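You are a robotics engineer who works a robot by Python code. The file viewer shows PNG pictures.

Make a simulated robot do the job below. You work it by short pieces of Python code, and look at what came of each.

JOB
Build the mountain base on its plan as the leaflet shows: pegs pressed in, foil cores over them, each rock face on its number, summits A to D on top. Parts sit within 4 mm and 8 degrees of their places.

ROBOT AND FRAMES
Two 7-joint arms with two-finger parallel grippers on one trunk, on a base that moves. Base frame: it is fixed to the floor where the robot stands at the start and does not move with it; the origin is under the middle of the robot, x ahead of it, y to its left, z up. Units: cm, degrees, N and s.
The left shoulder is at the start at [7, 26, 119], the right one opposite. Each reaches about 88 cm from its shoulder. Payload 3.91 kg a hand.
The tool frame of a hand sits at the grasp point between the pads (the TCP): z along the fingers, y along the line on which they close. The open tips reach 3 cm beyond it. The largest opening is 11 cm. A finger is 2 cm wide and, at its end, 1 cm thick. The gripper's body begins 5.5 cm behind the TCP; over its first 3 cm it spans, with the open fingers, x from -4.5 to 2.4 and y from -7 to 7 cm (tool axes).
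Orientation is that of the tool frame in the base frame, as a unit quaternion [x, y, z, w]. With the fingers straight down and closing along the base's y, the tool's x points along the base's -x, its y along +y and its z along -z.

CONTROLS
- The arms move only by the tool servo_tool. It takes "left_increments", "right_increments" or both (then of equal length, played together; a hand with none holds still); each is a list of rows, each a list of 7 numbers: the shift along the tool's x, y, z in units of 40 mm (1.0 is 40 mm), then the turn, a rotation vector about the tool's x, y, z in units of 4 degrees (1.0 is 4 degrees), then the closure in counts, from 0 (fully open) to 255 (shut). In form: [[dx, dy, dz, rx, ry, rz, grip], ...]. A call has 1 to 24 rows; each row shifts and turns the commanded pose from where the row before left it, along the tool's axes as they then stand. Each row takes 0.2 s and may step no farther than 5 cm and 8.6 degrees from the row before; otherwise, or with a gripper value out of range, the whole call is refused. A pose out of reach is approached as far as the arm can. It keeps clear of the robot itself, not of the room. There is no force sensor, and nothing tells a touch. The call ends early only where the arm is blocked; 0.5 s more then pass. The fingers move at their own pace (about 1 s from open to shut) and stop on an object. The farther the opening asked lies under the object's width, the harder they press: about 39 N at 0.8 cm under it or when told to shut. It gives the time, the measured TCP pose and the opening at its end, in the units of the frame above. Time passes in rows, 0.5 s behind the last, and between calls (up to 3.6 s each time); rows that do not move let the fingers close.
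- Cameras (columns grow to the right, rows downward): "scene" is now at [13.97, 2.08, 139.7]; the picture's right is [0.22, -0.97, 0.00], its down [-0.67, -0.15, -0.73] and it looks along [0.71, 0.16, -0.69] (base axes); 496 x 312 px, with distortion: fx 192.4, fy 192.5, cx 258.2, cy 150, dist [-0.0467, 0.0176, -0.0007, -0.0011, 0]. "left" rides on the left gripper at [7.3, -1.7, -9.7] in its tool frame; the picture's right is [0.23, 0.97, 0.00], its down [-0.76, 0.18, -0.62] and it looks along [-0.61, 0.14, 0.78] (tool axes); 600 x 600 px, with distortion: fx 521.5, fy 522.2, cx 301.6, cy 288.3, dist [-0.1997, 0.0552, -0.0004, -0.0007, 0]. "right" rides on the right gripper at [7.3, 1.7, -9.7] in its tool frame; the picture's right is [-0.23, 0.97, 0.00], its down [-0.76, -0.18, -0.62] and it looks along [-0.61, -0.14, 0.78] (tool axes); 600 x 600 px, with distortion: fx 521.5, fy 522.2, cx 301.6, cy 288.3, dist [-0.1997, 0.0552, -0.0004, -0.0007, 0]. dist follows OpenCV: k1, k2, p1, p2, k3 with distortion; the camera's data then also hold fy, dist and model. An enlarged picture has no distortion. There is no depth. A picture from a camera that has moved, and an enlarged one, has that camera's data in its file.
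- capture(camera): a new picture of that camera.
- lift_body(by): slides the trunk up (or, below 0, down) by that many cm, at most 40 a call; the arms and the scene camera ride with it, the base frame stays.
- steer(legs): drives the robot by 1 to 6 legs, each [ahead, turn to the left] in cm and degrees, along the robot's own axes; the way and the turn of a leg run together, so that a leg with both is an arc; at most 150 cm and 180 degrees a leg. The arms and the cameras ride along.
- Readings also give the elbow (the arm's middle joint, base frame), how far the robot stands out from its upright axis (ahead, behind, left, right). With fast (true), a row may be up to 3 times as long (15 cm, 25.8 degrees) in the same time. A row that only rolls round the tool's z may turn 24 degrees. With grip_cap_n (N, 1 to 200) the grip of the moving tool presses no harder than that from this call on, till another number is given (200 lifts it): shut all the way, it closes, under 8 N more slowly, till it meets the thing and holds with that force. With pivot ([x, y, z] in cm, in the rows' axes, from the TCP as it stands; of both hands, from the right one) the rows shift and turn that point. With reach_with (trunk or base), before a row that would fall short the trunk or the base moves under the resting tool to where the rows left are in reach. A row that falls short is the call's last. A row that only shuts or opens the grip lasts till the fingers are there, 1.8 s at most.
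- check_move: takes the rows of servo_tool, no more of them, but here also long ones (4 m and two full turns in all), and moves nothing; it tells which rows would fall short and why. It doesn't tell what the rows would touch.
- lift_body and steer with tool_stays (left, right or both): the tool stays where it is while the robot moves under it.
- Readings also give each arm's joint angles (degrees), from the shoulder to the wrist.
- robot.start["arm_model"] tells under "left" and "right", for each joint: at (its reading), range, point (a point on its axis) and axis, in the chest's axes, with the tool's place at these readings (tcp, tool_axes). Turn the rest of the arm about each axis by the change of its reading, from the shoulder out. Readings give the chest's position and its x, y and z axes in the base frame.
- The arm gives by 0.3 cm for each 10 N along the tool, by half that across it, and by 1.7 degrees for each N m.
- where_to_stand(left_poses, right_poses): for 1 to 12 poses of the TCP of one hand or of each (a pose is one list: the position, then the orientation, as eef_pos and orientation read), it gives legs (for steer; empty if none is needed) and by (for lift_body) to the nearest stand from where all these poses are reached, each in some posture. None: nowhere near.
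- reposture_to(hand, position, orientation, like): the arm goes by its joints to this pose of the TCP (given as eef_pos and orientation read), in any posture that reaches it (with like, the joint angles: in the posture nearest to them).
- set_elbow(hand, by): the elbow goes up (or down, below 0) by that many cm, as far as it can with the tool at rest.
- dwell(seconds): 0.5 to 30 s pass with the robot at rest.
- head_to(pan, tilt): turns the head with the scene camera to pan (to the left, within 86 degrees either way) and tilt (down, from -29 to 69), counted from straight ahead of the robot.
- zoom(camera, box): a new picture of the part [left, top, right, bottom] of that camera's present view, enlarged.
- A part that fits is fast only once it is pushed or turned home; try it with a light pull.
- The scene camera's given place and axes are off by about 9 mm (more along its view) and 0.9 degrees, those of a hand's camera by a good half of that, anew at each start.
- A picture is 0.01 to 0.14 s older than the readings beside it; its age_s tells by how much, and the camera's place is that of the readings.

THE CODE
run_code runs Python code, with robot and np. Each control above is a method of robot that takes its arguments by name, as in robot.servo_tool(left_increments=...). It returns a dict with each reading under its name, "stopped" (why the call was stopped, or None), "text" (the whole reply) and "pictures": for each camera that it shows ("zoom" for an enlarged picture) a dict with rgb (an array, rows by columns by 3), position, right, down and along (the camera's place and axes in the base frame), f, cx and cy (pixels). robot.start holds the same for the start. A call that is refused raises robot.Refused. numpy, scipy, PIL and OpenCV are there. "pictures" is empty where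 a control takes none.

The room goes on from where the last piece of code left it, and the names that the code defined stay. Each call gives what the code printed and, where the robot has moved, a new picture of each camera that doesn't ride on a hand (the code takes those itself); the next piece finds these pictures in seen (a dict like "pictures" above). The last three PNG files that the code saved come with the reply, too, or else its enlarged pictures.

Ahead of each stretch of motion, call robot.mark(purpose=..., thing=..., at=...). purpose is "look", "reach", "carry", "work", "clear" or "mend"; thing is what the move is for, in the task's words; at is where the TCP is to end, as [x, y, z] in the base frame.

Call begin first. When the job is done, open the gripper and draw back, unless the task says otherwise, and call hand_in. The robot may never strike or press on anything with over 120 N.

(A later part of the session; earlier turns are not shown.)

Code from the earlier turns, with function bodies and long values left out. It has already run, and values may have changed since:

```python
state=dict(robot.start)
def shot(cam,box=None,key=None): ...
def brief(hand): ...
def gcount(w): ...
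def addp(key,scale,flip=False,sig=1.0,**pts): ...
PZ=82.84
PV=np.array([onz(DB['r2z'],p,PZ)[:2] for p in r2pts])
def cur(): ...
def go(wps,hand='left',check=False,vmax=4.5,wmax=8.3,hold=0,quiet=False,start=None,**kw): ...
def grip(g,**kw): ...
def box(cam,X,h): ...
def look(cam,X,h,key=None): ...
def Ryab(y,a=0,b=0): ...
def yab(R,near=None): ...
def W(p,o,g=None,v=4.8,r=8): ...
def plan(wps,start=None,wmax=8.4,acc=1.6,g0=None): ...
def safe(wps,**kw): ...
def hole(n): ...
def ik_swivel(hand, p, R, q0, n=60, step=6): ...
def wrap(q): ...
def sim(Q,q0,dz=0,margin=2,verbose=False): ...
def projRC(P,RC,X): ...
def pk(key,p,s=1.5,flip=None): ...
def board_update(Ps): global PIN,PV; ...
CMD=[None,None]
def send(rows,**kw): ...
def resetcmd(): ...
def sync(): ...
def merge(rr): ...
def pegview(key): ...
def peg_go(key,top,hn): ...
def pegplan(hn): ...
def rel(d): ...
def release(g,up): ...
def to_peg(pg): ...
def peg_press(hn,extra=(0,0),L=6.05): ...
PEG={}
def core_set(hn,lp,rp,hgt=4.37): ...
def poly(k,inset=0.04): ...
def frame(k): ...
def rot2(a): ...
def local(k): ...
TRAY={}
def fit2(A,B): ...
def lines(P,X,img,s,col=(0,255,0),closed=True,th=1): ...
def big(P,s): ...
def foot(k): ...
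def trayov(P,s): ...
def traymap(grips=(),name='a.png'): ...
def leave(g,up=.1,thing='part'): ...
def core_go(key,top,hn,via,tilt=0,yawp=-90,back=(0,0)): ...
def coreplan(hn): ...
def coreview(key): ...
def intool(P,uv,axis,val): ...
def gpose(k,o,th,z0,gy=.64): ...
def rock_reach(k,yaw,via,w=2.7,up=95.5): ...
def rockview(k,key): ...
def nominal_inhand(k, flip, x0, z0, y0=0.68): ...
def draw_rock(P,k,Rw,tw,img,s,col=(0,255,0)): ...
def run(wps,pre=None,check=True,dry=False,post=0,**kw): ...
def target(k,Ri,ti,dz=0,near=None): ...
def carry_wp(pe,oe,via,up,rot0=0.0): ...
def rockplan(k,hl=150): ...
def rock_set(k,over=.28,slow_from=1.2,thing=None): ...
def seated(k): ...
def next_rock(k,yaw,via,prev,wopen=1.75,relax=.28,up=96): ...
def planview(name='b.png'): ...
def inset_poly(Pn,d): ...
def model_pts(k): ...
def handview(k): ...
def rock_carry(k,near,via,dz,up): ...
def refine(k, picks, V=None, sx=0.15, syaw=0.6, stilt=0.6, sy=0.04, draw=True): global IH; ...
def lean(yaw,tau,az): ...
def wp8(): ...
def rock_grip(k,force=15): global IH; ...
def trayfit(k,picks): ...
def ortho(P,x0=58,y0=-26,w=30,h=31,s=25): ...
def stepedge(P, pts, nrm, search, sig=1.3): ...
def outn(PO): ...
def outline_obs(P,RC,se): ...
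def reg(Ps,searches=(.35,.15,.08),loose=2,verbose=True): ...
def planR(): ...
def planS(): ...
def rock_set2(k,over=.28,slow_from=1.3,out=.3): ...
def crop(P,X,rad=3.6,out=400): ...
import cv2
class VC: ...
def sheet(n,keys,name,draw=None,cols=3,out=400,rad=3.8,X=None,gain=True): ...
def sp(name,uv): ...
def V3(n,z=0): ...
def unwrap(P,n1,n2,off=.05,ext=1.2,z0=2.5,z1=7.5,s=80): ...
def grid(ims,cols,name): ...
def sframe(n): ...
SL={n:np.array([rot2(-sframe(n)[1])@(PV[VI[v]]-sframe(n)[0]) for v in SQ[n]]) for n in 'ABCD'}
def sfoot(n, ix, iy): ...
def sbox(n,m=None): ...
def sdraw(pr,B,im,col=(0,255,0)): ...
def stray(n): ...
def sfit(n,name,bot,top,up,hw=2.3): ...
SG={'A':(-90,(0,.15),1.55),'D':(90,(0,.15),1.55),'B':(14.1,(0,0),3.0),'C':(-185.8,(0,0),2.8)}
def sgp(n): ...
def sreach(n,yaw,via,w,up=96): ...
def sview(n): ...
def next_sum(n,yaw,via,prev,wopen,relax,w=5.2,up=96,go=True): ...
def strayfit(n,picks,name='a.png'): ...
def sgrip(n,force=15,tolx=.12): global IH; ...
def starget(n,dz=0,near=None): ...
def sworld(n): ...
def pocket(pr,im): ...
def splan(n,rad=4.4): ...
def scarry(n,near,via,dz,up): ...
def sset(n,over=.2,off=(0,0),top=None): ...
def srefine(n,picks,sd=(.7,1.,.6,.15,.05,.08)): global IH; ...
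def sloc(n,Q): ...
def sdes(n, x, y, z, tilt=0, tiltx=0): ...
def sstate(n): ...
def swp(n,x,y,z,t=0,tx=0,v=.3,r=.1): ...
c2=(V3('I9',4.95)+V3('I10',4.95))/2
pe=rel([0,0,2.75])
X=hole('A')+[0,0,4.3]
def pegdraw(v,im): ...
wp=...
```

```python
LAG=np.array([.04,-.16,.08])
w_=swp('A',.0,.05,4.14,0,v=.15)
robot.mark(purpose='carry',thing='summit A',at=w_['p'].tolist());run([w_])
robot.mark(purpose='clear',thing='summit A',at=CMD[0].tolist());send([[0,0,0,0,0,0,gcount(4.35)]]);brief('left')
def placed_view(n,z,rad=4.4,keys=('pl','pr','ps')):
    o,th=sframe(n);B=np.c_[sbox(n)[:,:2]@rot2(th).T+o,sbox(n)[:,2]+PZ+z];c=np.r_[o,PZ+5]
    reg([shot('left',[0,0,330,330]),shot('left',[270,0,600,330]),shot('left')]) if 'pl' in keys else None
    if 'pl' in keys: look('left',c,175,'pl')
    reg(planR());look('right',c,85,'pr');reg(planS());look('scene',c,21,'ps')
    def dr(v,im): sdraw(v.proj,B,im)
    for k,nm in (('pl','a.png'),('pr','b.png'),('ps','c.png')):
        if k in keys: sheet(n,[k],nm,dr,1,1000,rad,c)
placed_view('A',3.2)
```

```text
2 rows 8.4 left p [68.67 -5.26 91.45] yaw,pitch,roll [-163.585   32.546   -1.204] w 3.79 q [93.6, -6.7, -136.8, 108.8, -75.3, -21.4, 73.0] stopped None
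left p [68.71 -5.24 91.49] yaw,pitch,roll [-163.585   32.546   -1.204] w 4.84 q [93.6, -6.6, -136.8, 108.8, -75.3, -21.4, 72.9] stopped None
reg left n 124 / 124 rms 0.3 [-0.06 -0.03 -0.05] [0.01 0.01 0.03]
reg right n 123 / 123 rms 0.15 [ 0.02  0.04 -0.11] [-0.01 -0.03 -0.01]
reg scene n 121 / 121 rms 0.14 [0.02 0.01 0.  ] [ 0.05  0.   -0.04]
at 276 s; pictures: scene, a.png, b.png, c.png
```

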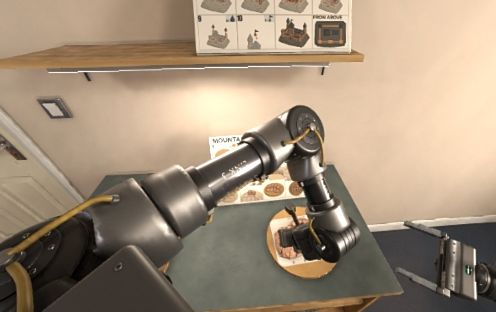

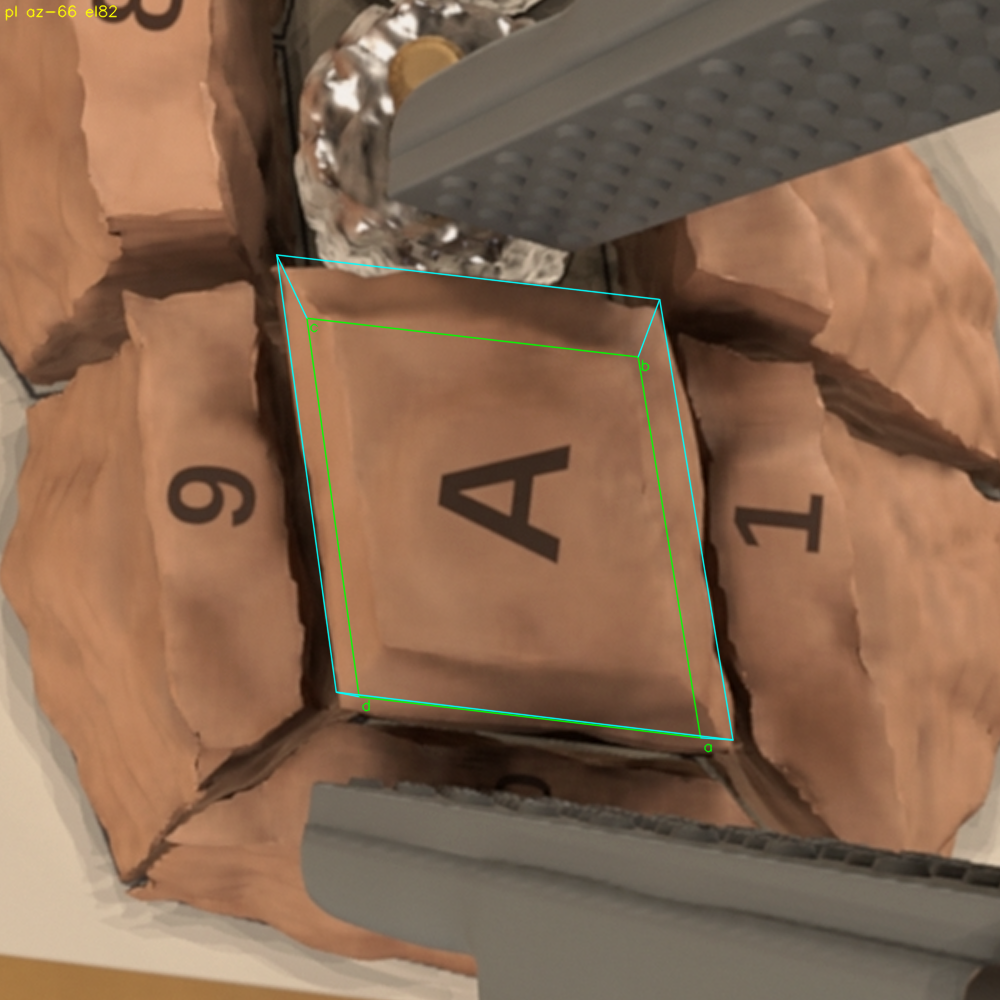

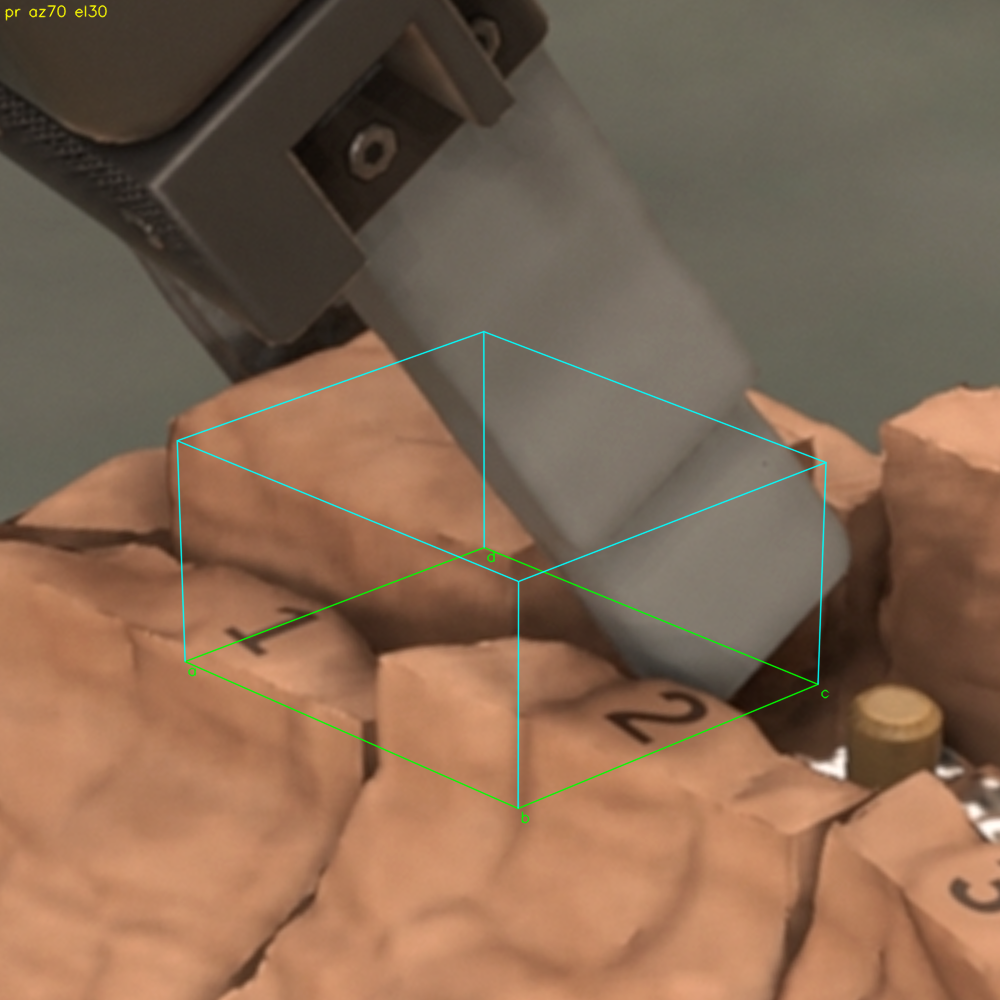

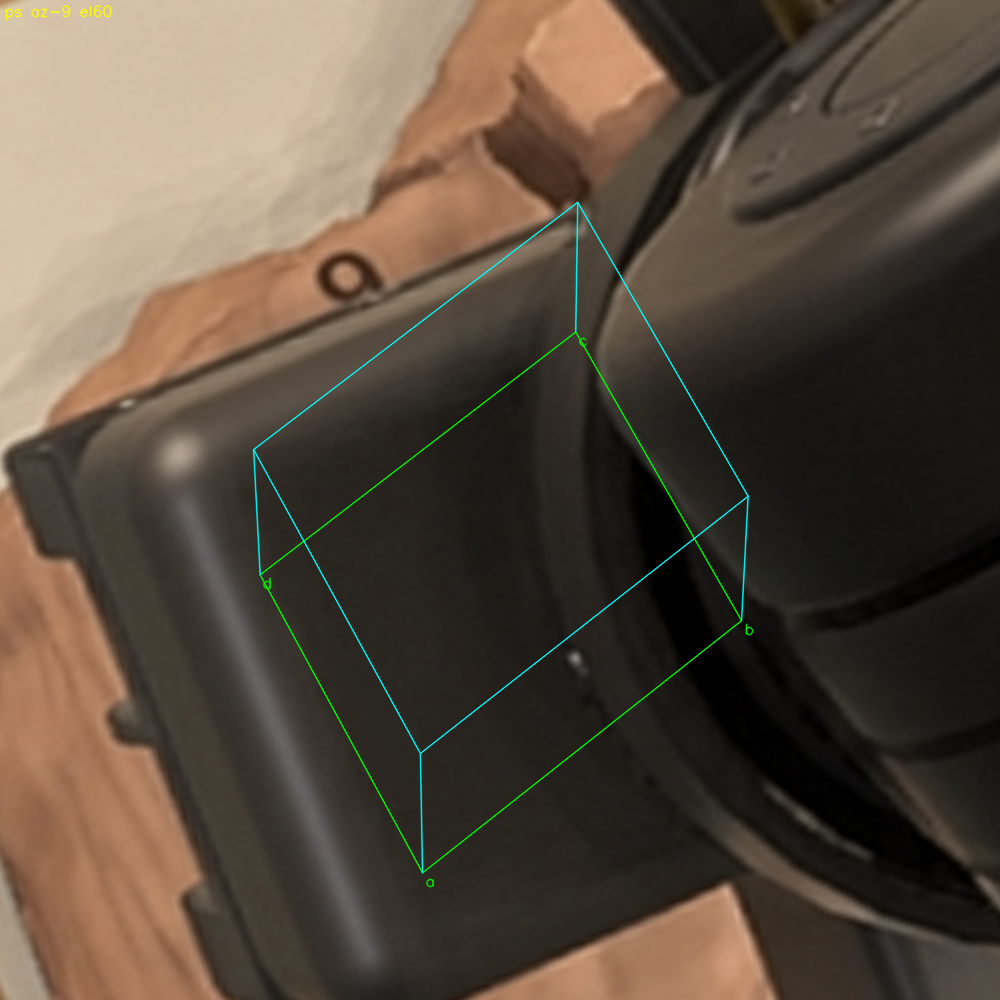

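```python
SZ=3.35
def longang(n): e=SL[n][1]-SL[n][0]+SL[n][2]-SL[n][3];return np.degrees(np.arctan2(e[1],e[0]))
SG['D']=(180+longang('D'),(0,0),1.6);SG['B']=(longang('B'),(0,0),2.85);SG['C']=(longang('C')-180,(0,0),2.65);print(SG)
yawD=TRAY['D'][1]+SG['D'][0];g=sgp('D');o0=yab(CMD[1]);p0=CMD[0].copy();gw=gcount(4.9)
wp=[W(rel([0,0,2.2]),o0,v=1.3,r=.6),W([p0[0]+1,p0[1]+1,96.5],[o0[0]+3,o0[1]*.75,o0[2]*.75],v=3,r=2),W([75,20,96],o0[0]+(yawD-o0[0])*.45,g=gw,r=18),W(np.r_[g[:2],g[2]+6],yawD,g=gw,r=2.5),W(g,yawD,v=2.2)]
print(yawD,g)
if run(wp,dry=True):
    robot.mark(purpose='reach',thing='summit D',at=g.tolist());run(wp);sync();sview('D')
    reg(planS());reg(planR());c=np.r_[PV.mean(0),PZ+4];look('scene',c,26,'sM');look('right',c,100,'rM')
    o,th=sframe('A');BA=np.c_[sbox('A')[:,:2]@rot2(th).T+o,sbox('A')[:,2]+PZ+3.35]
    def dr(v,im):
        sdraw(v.proj,BA,im);t=np.linspace(0,2*np.pi,40)
        for m in 'BCD':
            q=v.proj(hole(m)+PEG[m]+np.c_[.4*np.cos(t),.4*np.sin(t),-.1+0*t]);cv2.polylines(im,[(q*16).astype(np.int32)],True,(0,255,0),1,cv2.LINE_AA,4)
    sheet('A',['sM'],'b.png',dr,1,1200,9.5,c);sheet('A',['rM'],'c.png',dr,1,1200,6.5,c)
```

```text
{'A': (-90, (0, 0.15), 1.55), 'D': (np.float64(160.79280689687414), (0, 0), 1.6), 'B': (np.float64(14.064799509715053), (0, 0), 2.85), 'C': (np.float64(-185.78593747576957), (0, 0), 2.65)}
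-87.04908778342116 [84.28 51.18 87.08]
17 rows: 8.4 every row is in reach
17 rows 8.4 left p [84.32 51.19 87.14] yaw,pitch,roll [-87.162  -0.162  -0.004] w 4.84 q [79.5, 77.0, -122.9, 64.1, -49.0, 15.3, 24.1] stopped None
meas-cmd [0.03 0.03 0.02] [-0.19  0.06 -0.11]
reg scene n 187 / 187 rms 0.1 [ 0.01  0.02 -0.01] [ 0.08  0.02 -0.03]
reg right n 121 / 121 rms 0.17 [-0.05  0.03 -0.03] [-0.02 -0.07  0.  ]
at 280 s; pictures: scene, a.png, b.png, c.png
```

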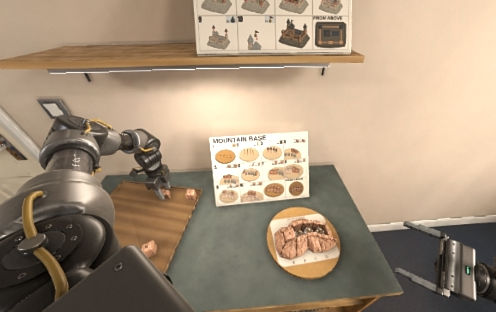

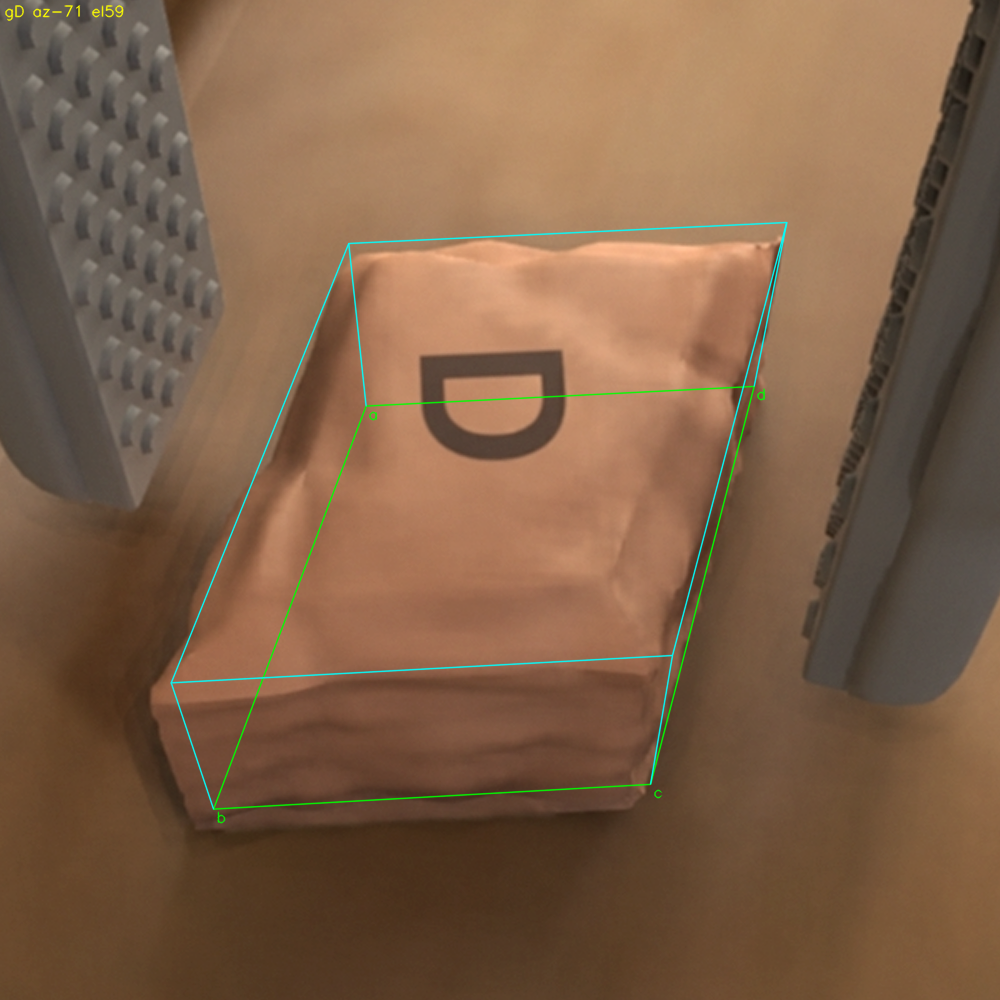

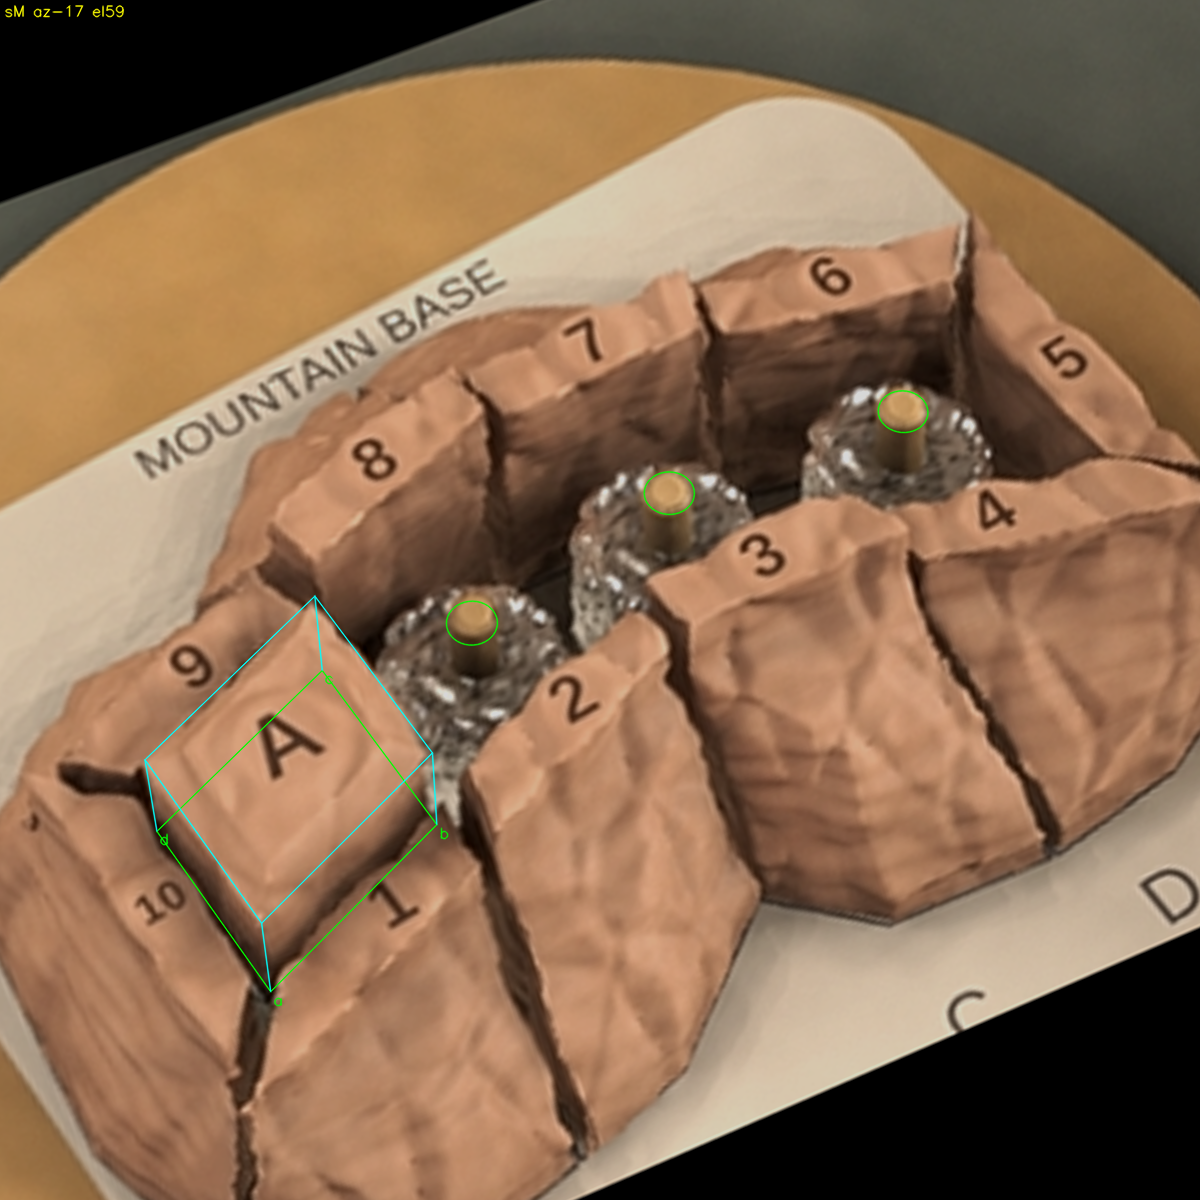

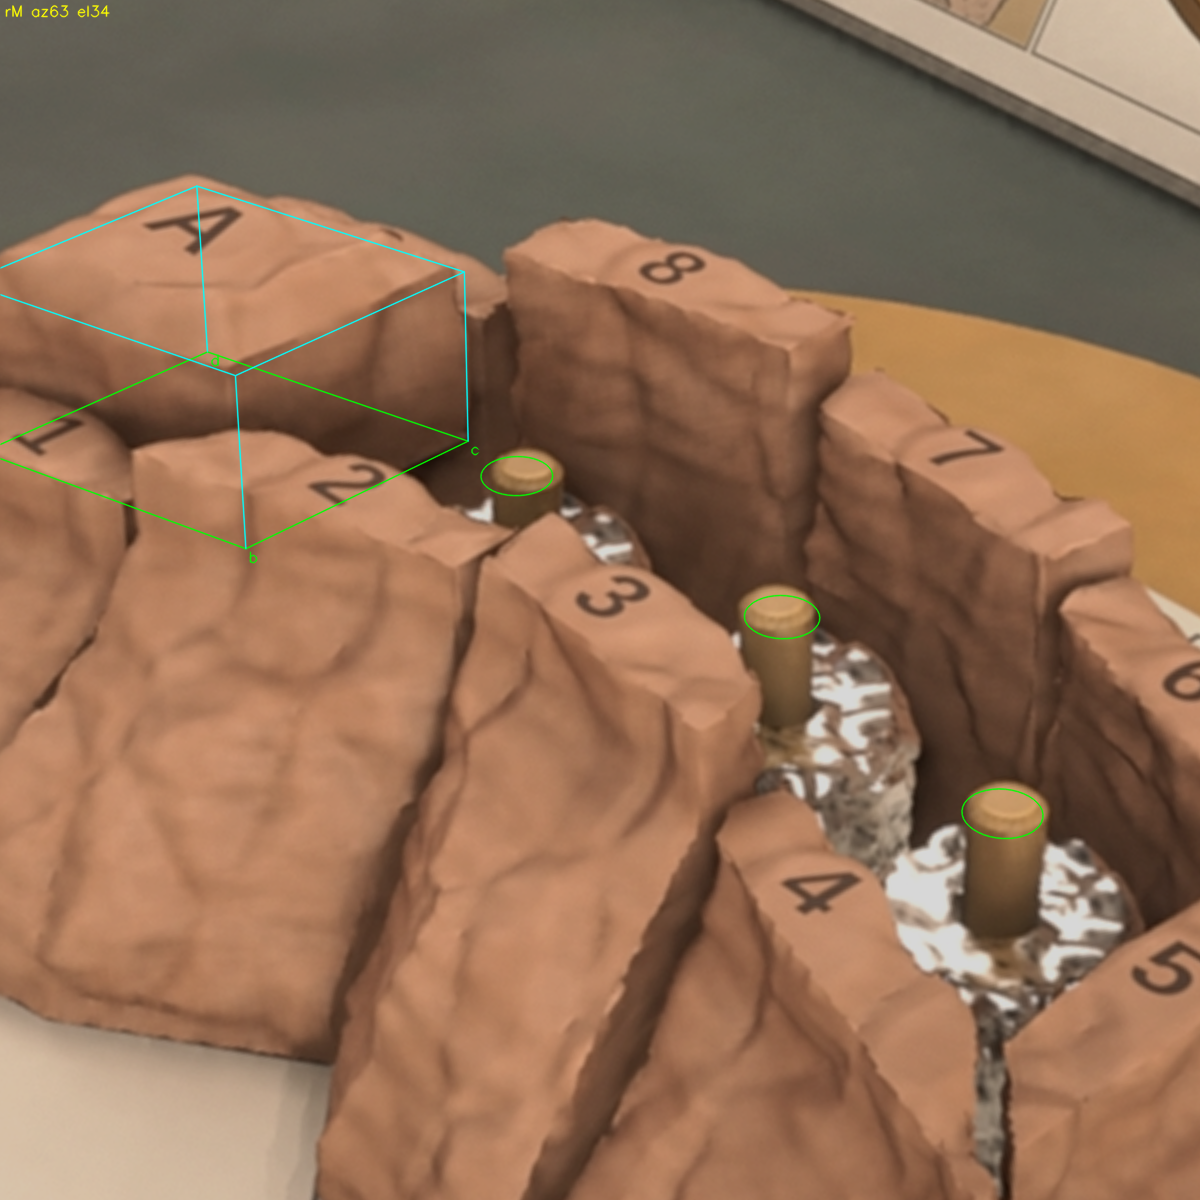

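```python
def trirays(rs):
    A=np.zeros((3,3));b=np.zeros(3)
    for C,d in rs: M=np.eye(3)-np.outer(d,d);A+=M;b+=M@C
    X=np.linalg.solve(A,b);return X,[round(float(np.linalg.norm(np.cross(X-C,d))),2) for C,d in rs]
def R_(name,uv): v,q=sp(name,uv);return v.ray(q)
def puv(n,X):
    o,th=sframe(n);u=rot2(th+longang(n))@[1,0];d=X[:2]-o;return np.array([d@u,u[0]*d[1]-u[1]*d[0],X[2]-PZ])
PUV={}
for m,a,b in (('B',(472,619),(526,466)),('C',(668,490),(777,603)),('D',(902,408),(1006,801))):
    X,e=trirays([R_('b.png',a),R_('c.png',b)]);PUV[m]=puv(m,X);print(m,PUV[m].round(2),e,'old',puv(m,hole(m)+PEG[m]).round(2));PEG[m]=X-hole(m)
strayfit('D',[('b',(200,825)),('c',(636,802)),('B',(154,700)),('C',(652,672)),('A',(348,258)),('D',(780,238))])
sgrip('D',tolx=.25)
def scarry2(n,near,via,pose_,up):
    pe,Rt=sdes(n,*pose_);wp=carry_wp(pe,yab(Rt,near),via,up);print(pe,yab(Rt,near))
    robot.mark(purpose='carry',thing='summit '+n,at=sdes(n,0,0,SZ)[0].tolist())
    if run(wp,dry=True): run(wp);sync();splan(n);sstate(n);print('raw lag',(np.array(state['left_eef_pos'])-CMD[0]).round(2))
scarry2('D',-273,[(76,18)],(-.05,-.15,6.3,5),96.2)
```

```text
B [0.04 0.06 4.46] [0.05, 0.05] old [-0.01  0.01  4.47]
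C [-0.1  -0.06  4.52] [0.0, 0.0] old [-0.06 -0.03  4.45]
D [-0.1   0.    4.55] [0.03, 0.03] old [-0.09 -0.02  4.53]
D moved [ 0.03  0.16 -0.78] [-0.01 -0.02  0.01  0.01 -0.   -0.02  0.04  0.03 -0.06 -0.01  0.01  0.01]
offset tool [0.13 0.   0.02] yaw -0.7
left p [84.3  51.15 87.18] yaw,pitch,roll [-87.162  -0.162  -0.004] w 3.26 q [79.5, 77.0, -122.8, 64.1, -49.1, 15.2, 24.0] stopped None
ti [0.13 0.   4.65]
[ 73.924 -16.105  94.745] [-272.599    5.      -0.006]
23 rows: 9.5 every row is in reach
23 rows 9.5 left p [ 74.02 -16.2   94.82] yaw,pitch,roll [87.178  0.365  4.935] w 3.26 q [92.8, 5.7, -119.8, 75.3, -61.1, 14.7, -83.5] stopped None
meas-cmd [-0.02 -0.08  0.08] [-0.32 -0.1  -0.18]
reg left n 240 / 240 rms 0.27 [ 0.18 -0.17 -0.03] [-0.12  0.01  0.03]
reg right n 119 / 119 rms 0.16 [-0.03  0.    0.01] [-0.07 -0.03 -0.01]
reg scene n 177 / 177 rms 0.09 [ 0.01  0.02 -0.02] [ 0.07  0.   -0.04]
summit - place [-0.26 -0.03  3.05] rot [ 0.1   4.72 -0.21] lag [-0.15 -0.08  0.06]
state x,y,z [ 0.04 -0.26  6.4 ] tilt 4.7 tiltx -0.1 yaw -0.2
raw lag [ 0.09 -0.1   0.03]
at 286 s; pictures: scene, a.png, b.png, c.png
```

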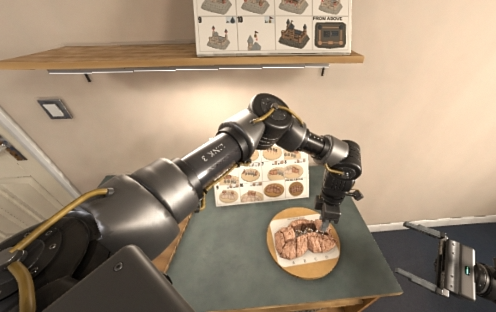

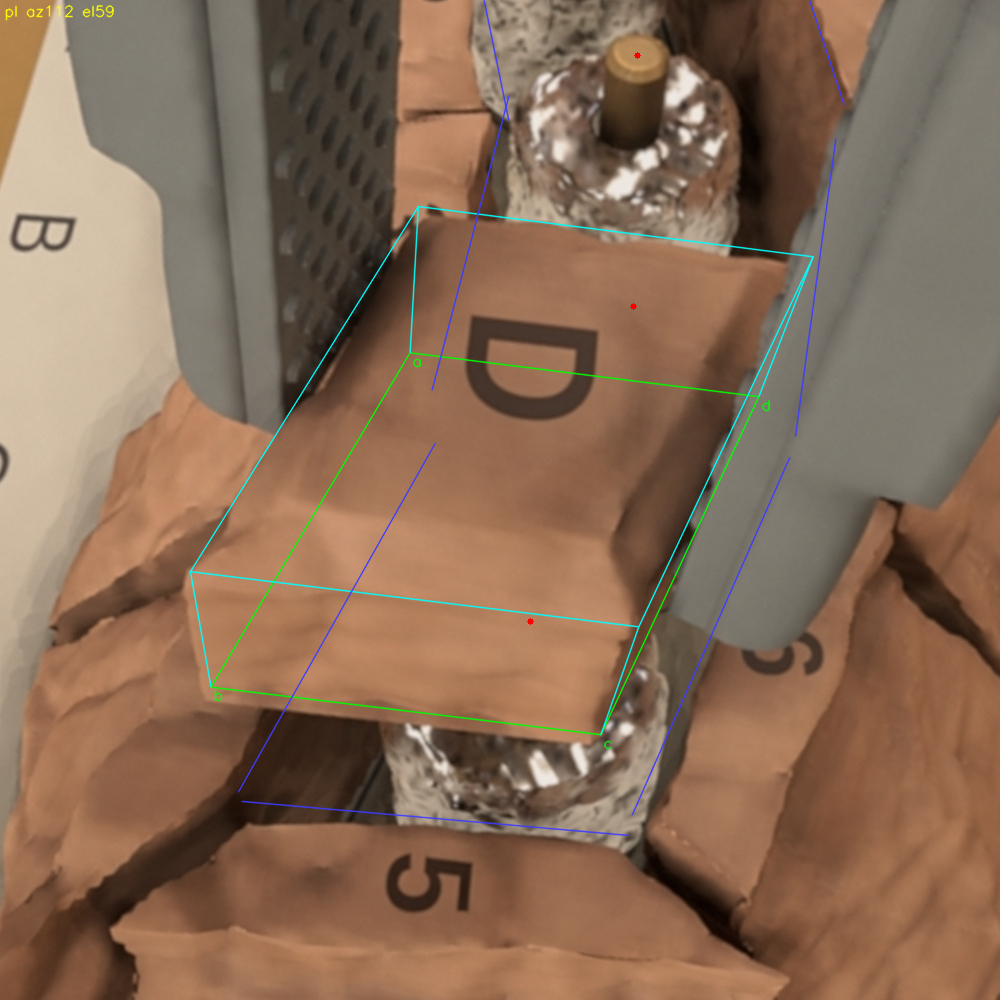

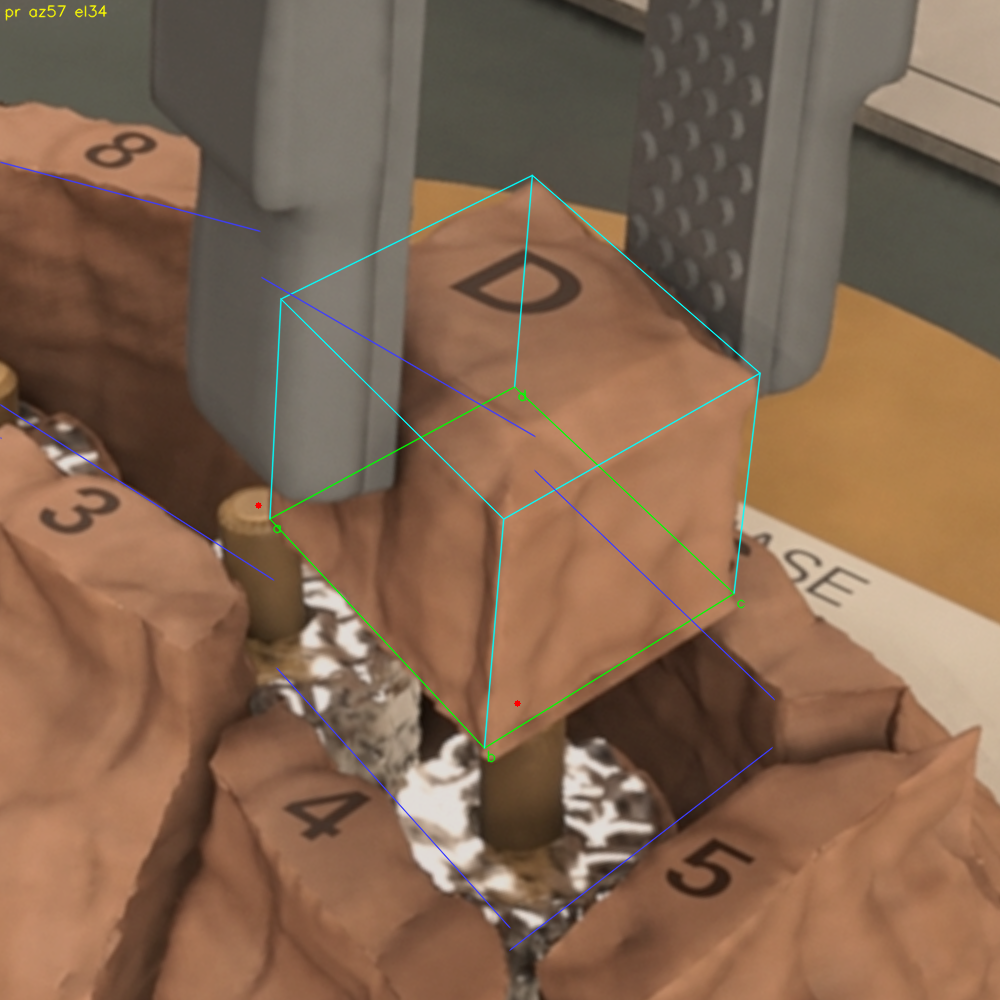

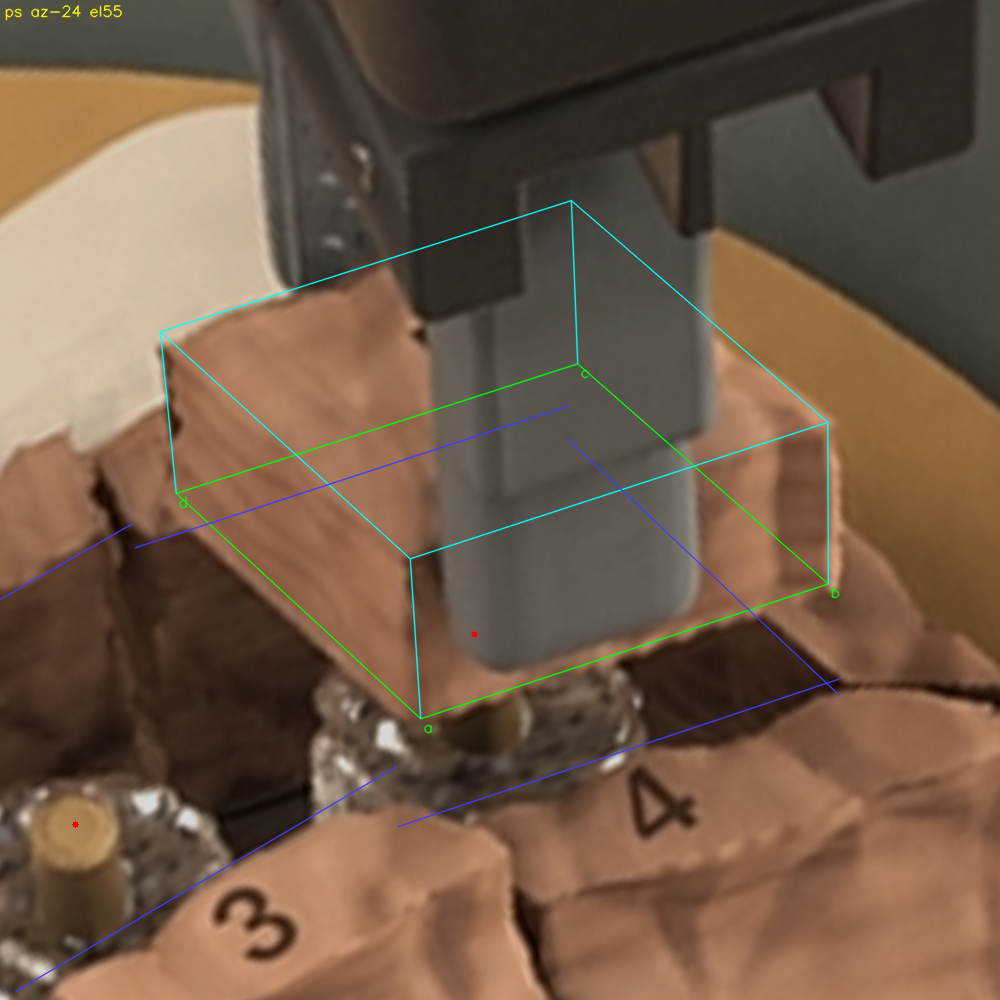

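```python
srefine('D',[('b','a.png',(208,697)),('c','a.png',(597,740)),('B','a.png',(186,583)),('C','a.png',(628,636)),('A','a.png',(416,218)),
 ('b','b.png',(487,754)),('c','b.png',(733,603)),('B','b.png',(503,518)),('C','b.png',(758,380)),('D','b.png',(530,186)),
 ('a','c.png',(420,720)),('d','c.png',(174,498)),('b','c.png',(834,585)),('D','c.png',(158,342)),('B','c.png',(830,428))],sd=(.7,1.,.6,.15,.08,.08))
sstate('D');LAG=cur()[0]-CMD[0];print(LAG)
wp=[swp('D',.05,-.15,5.5,6,v=.55),swp('D',.05,-.15,4.97,6,v=.3,r=.03),swp('D',-.03,.15,4.9,5,v=.16,r=.03),swp('D',-.1,.15,4.65,0,v=.13,r=.03),swp('D',-.1,0.0,4.58,0,v=.14,r=.03),swp('D',-.1,0,4.22,0,v=.18)]
if run(wp,dry=True):
    robot.mark(purpose='carry',thing='summit D',at=sdes('D',0,0,SZ)[0].tolist());run(wp);splan('D');sstate('D');print('raw lag',(np.array(state['left_eef_pos'])-CMD[0]).round(2))
```

```text
refine rot [-0.01  0.27 -0.09] shift [0.02 0.01 0.07] res [ 0.02 -0.03  0.01 -0.    0.03 -0.04  0.05 -0.04 -0.   -0.04 -0.01  0.01  0.01 -0.02  0.01  0.07  0.01  0.    0.01 -0.02  0.04  0.03  0.05  0.01 -0.02  0.01
  0.05 -0.04 -0.   -0.02]
state x,y,z [ 0.08 -0.27  6.34] tilt 4.7 tiltx -0.4 yaw -0.1
[-0.145 -0.079  0.056]
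12 rows: 8.4 every row is in reach
12 rows 8.4 left p [ 73.71 -16.04  92.66] yaw,pitch,roll [87.408 -0.328 -0.155] w 3.26 q [91.2, 4.6, -121.1, 76.9, -60.3, 7.8, -80.9] stopped None
reg left n 238 / 238 rms 0.3 [ 0.2  -0.16 -0.05] [-0.02 -0.07  0.05]
reg right n 111 / 111 rms 0.16 [ 0.03  0.   -0.06] [-0.   -0.    0.01]
reg scene n 170 / 170 rms 0.1 [ 0.01  0.02 -0.01] [ 0.06  0.01 -0.03]
summit - place [0.05 0.04 0.86] rot [ 0.34 -0.34  0.05] lag [-0.13 -0.16  0.05]
state x,y,z [-0.05  0.05  4.21] tilt -0.3 tiltx 0.4 yaw 0.1
raw lag [-0.11 -0.09 -0.04]
at 289 s; pictures: scene, a.png, b.png, c.png
```

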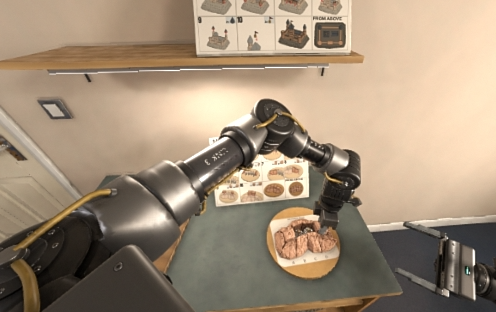

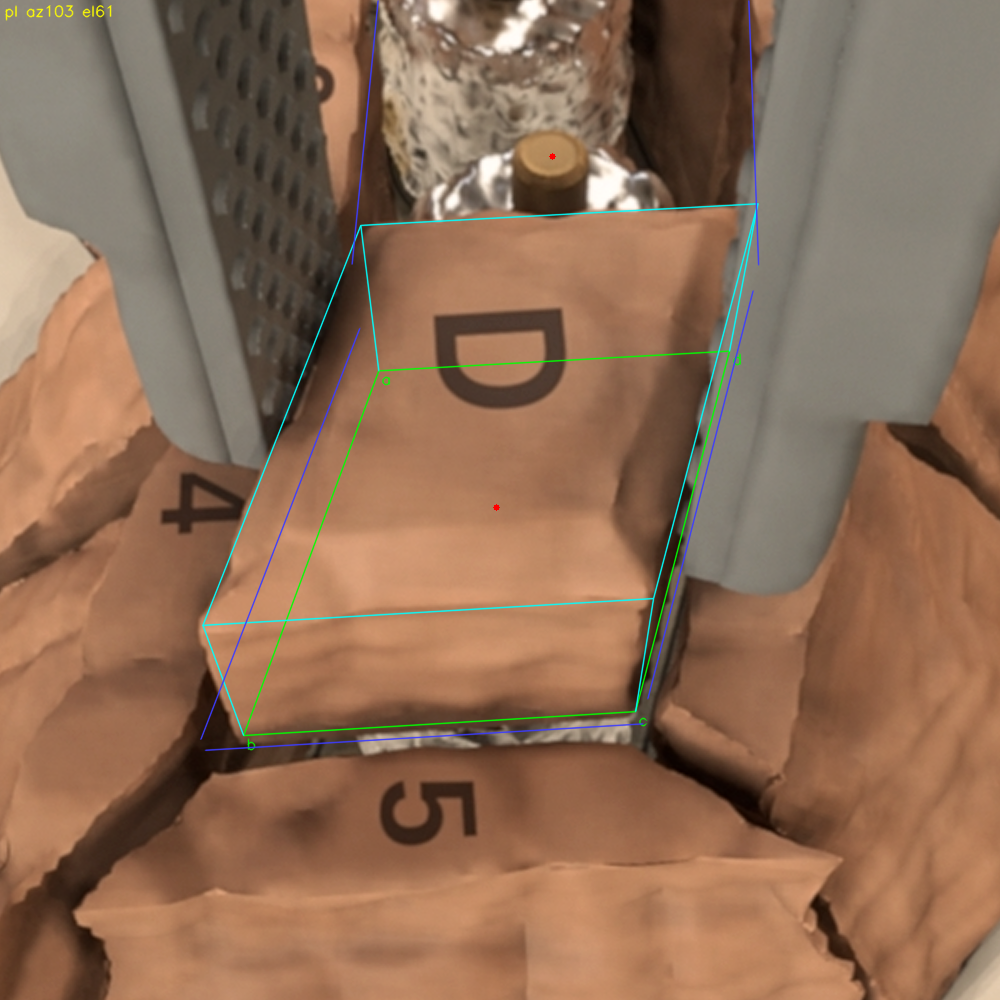

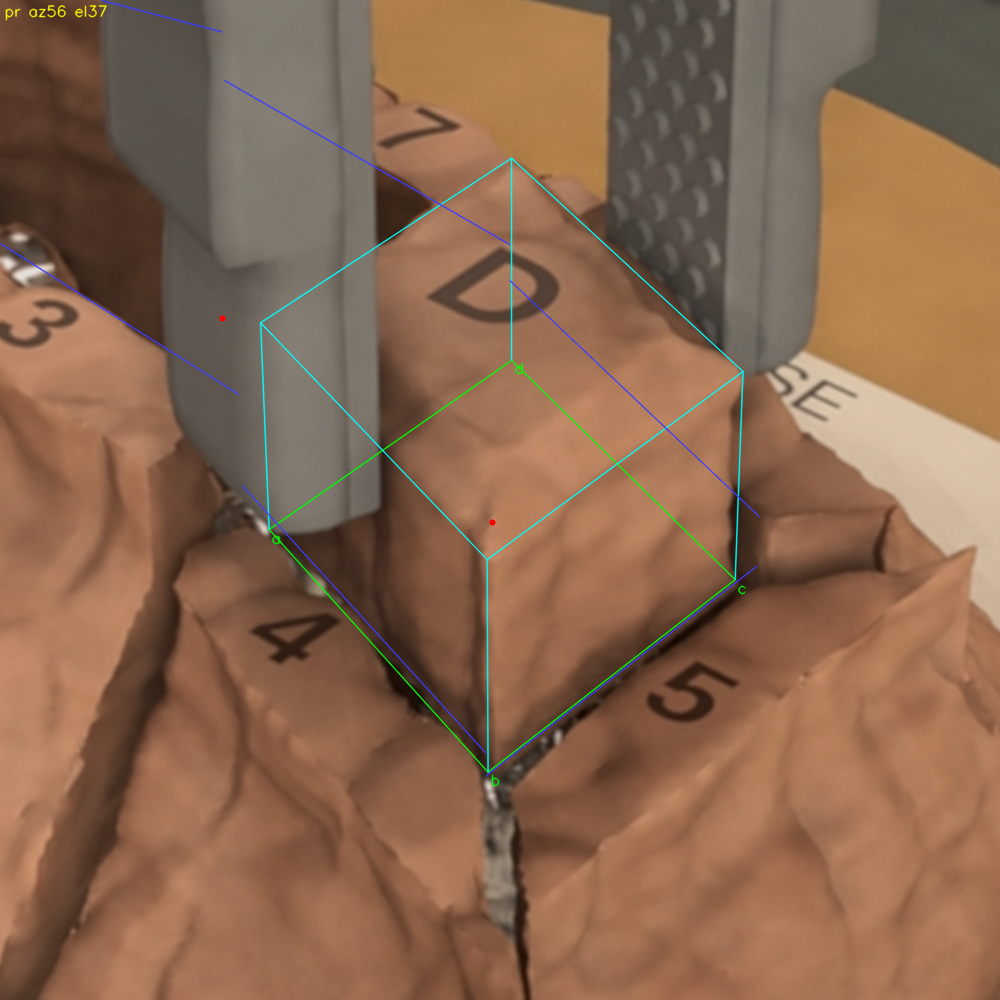

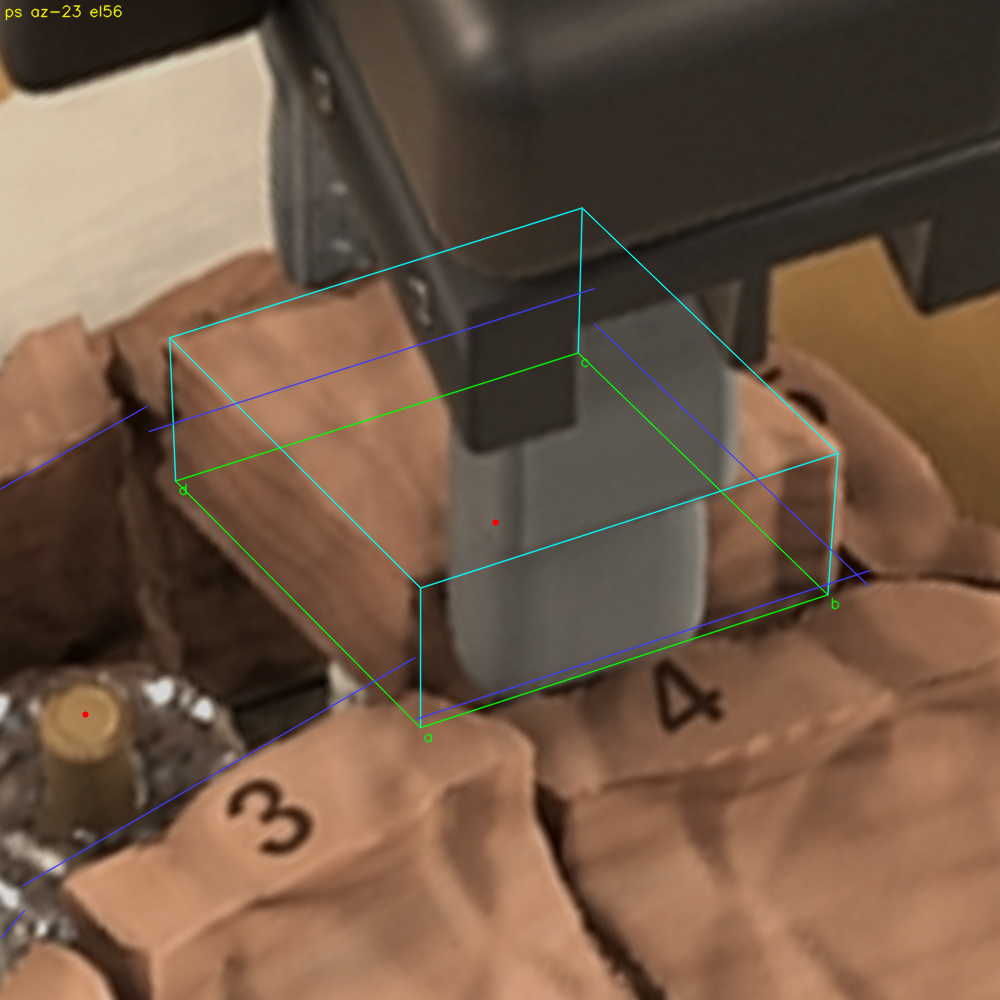

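```python
p,R=cur();w=state['left_gripper_width']
F=np.array([[sx,sy*(w/2+t),3.03] for sy in (-1,1) for t in (0,.8,1.13) for sx in (-1,1)])
print(np.array([puv('D',q) for q in R.apply(F)+p]).round(2))
for k in (3,4,6,7): print(k,{n:puv('D',np.r_[q,PZ])[:2].round(2).tolist() for n,q in poly(k).items()})
X=V3('I4',5.6)+[-.7,-.3,0];look('right',X,40,'z1');look('left',X,100,'z3');look('scene',X,14,'z2')
sheet('D',['z1','z2','z3'],'a.png',None,3,600,1.8,X)
```

```text
[[-1.19  1.68  5.92]
 [ 0.81  1.68  5.9 ]
 [-1.19  2.48  5.93]
 [ 0.81  2.48  5.91]
 [-1.19  2.81  5.93]
 [ 0.81  2.81  5.91]
 [-1.19 -1.58  5.91]
 [ 0.81 -1.58  5.88]
 [-1.19 -2.38  5.9 ]
 [ 0.81 -2.38  5.88]
 [-1.19 -2.71  5.9 ]
 [ 0.81 -2.71  5.88]]
3 {'a': [-5.39, -2.65], 'b': [-1.56, -1.75], 'c': [0.86, -6.23], 'm': [-2.07, -6.72], 'd': [-3.97, -5.73]}
4 {'a': [-1.49, -1.72], 'b': [2.72, -1.78], 'c': [5.66, -3.04], 'm': [3.23, -5.21], 'd': [0.93, -6.19]}
6 {'a': [1.47, 1.75], 'b': [-2.68, 1.74], 'c': [-3.08, 5.61], 'm': [-0.39, 6.21], 'd': [2.54, 4.97]}
7 {'a': [-2.76, 1.73], 'b': [-6.58, 0.82], 'c': [-8.32, 5.19], 'm': [-6.15, 6.25], 'd': [-3.16, 5.6]}
at 289 s; pictures: a.png
```

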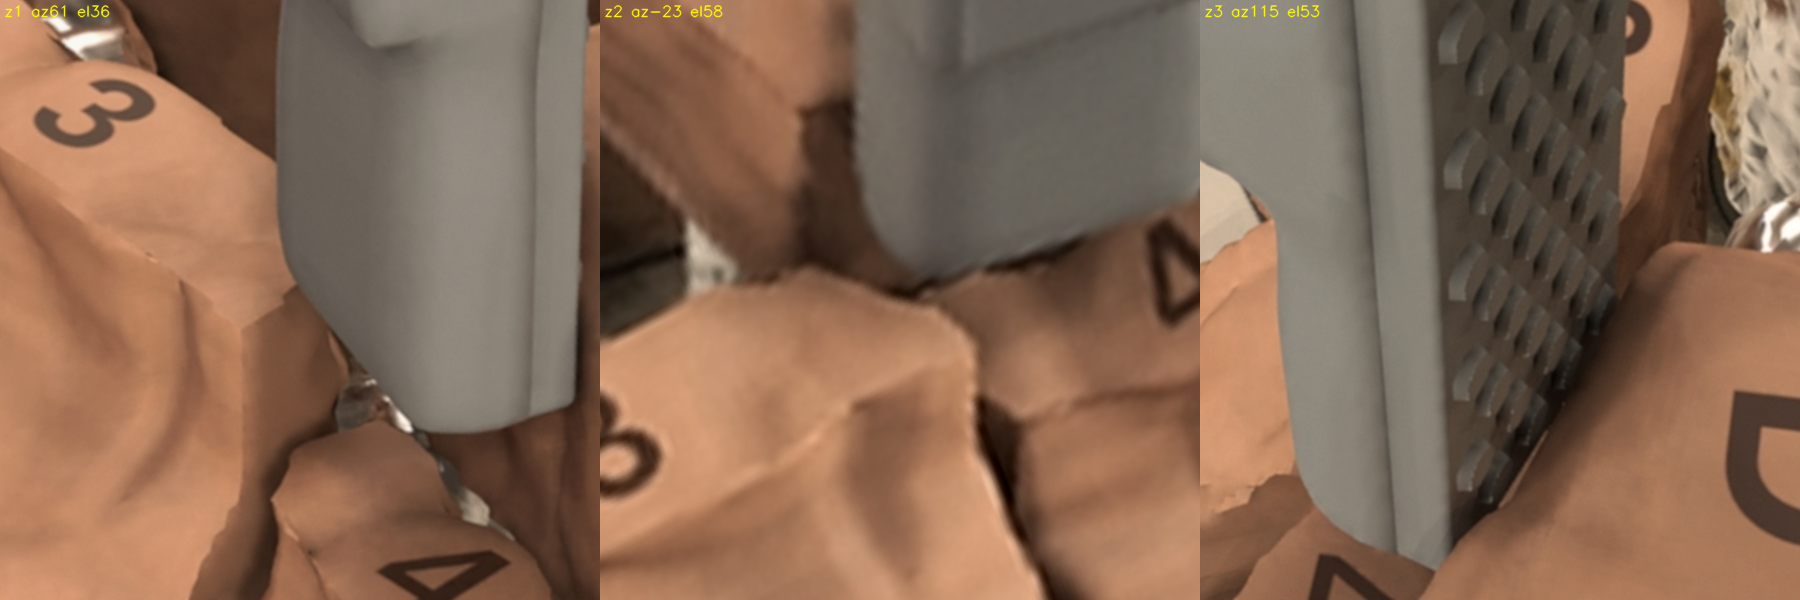

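```python
robot.mark(purpose='clear',thing='summit D',at=CMD[0].tolist());send([[0,0,0,0,0,0,gcount(3.9)]]);brief('left')
placed_view('D',3.4)
```

```text
left p [ 73.7  -16.06  92.63] yaw,pitch,roll [87.245 -0.407 -0.071] w 3.86 q [91.1, 4.6, -121.2, 76.8, -60.2, 7.9, -81.0] stopped None
reg left n 231 / 231 rms 0.29 [ 0.17 -0.19  0.02] [-0.02 -0.08  0.05]
reg right n 113 / 113 rms 0.16 [ 0.02  0.   -0.07] [-0.01 -0.01  0.02]
reg scene n 171 / 171 rms 0.1 [ 0.01  0.02 -0.01] [ 0.06  0.01 -0.03]
at 290 s; pictures: scene, a.png, b.png, c.png
```

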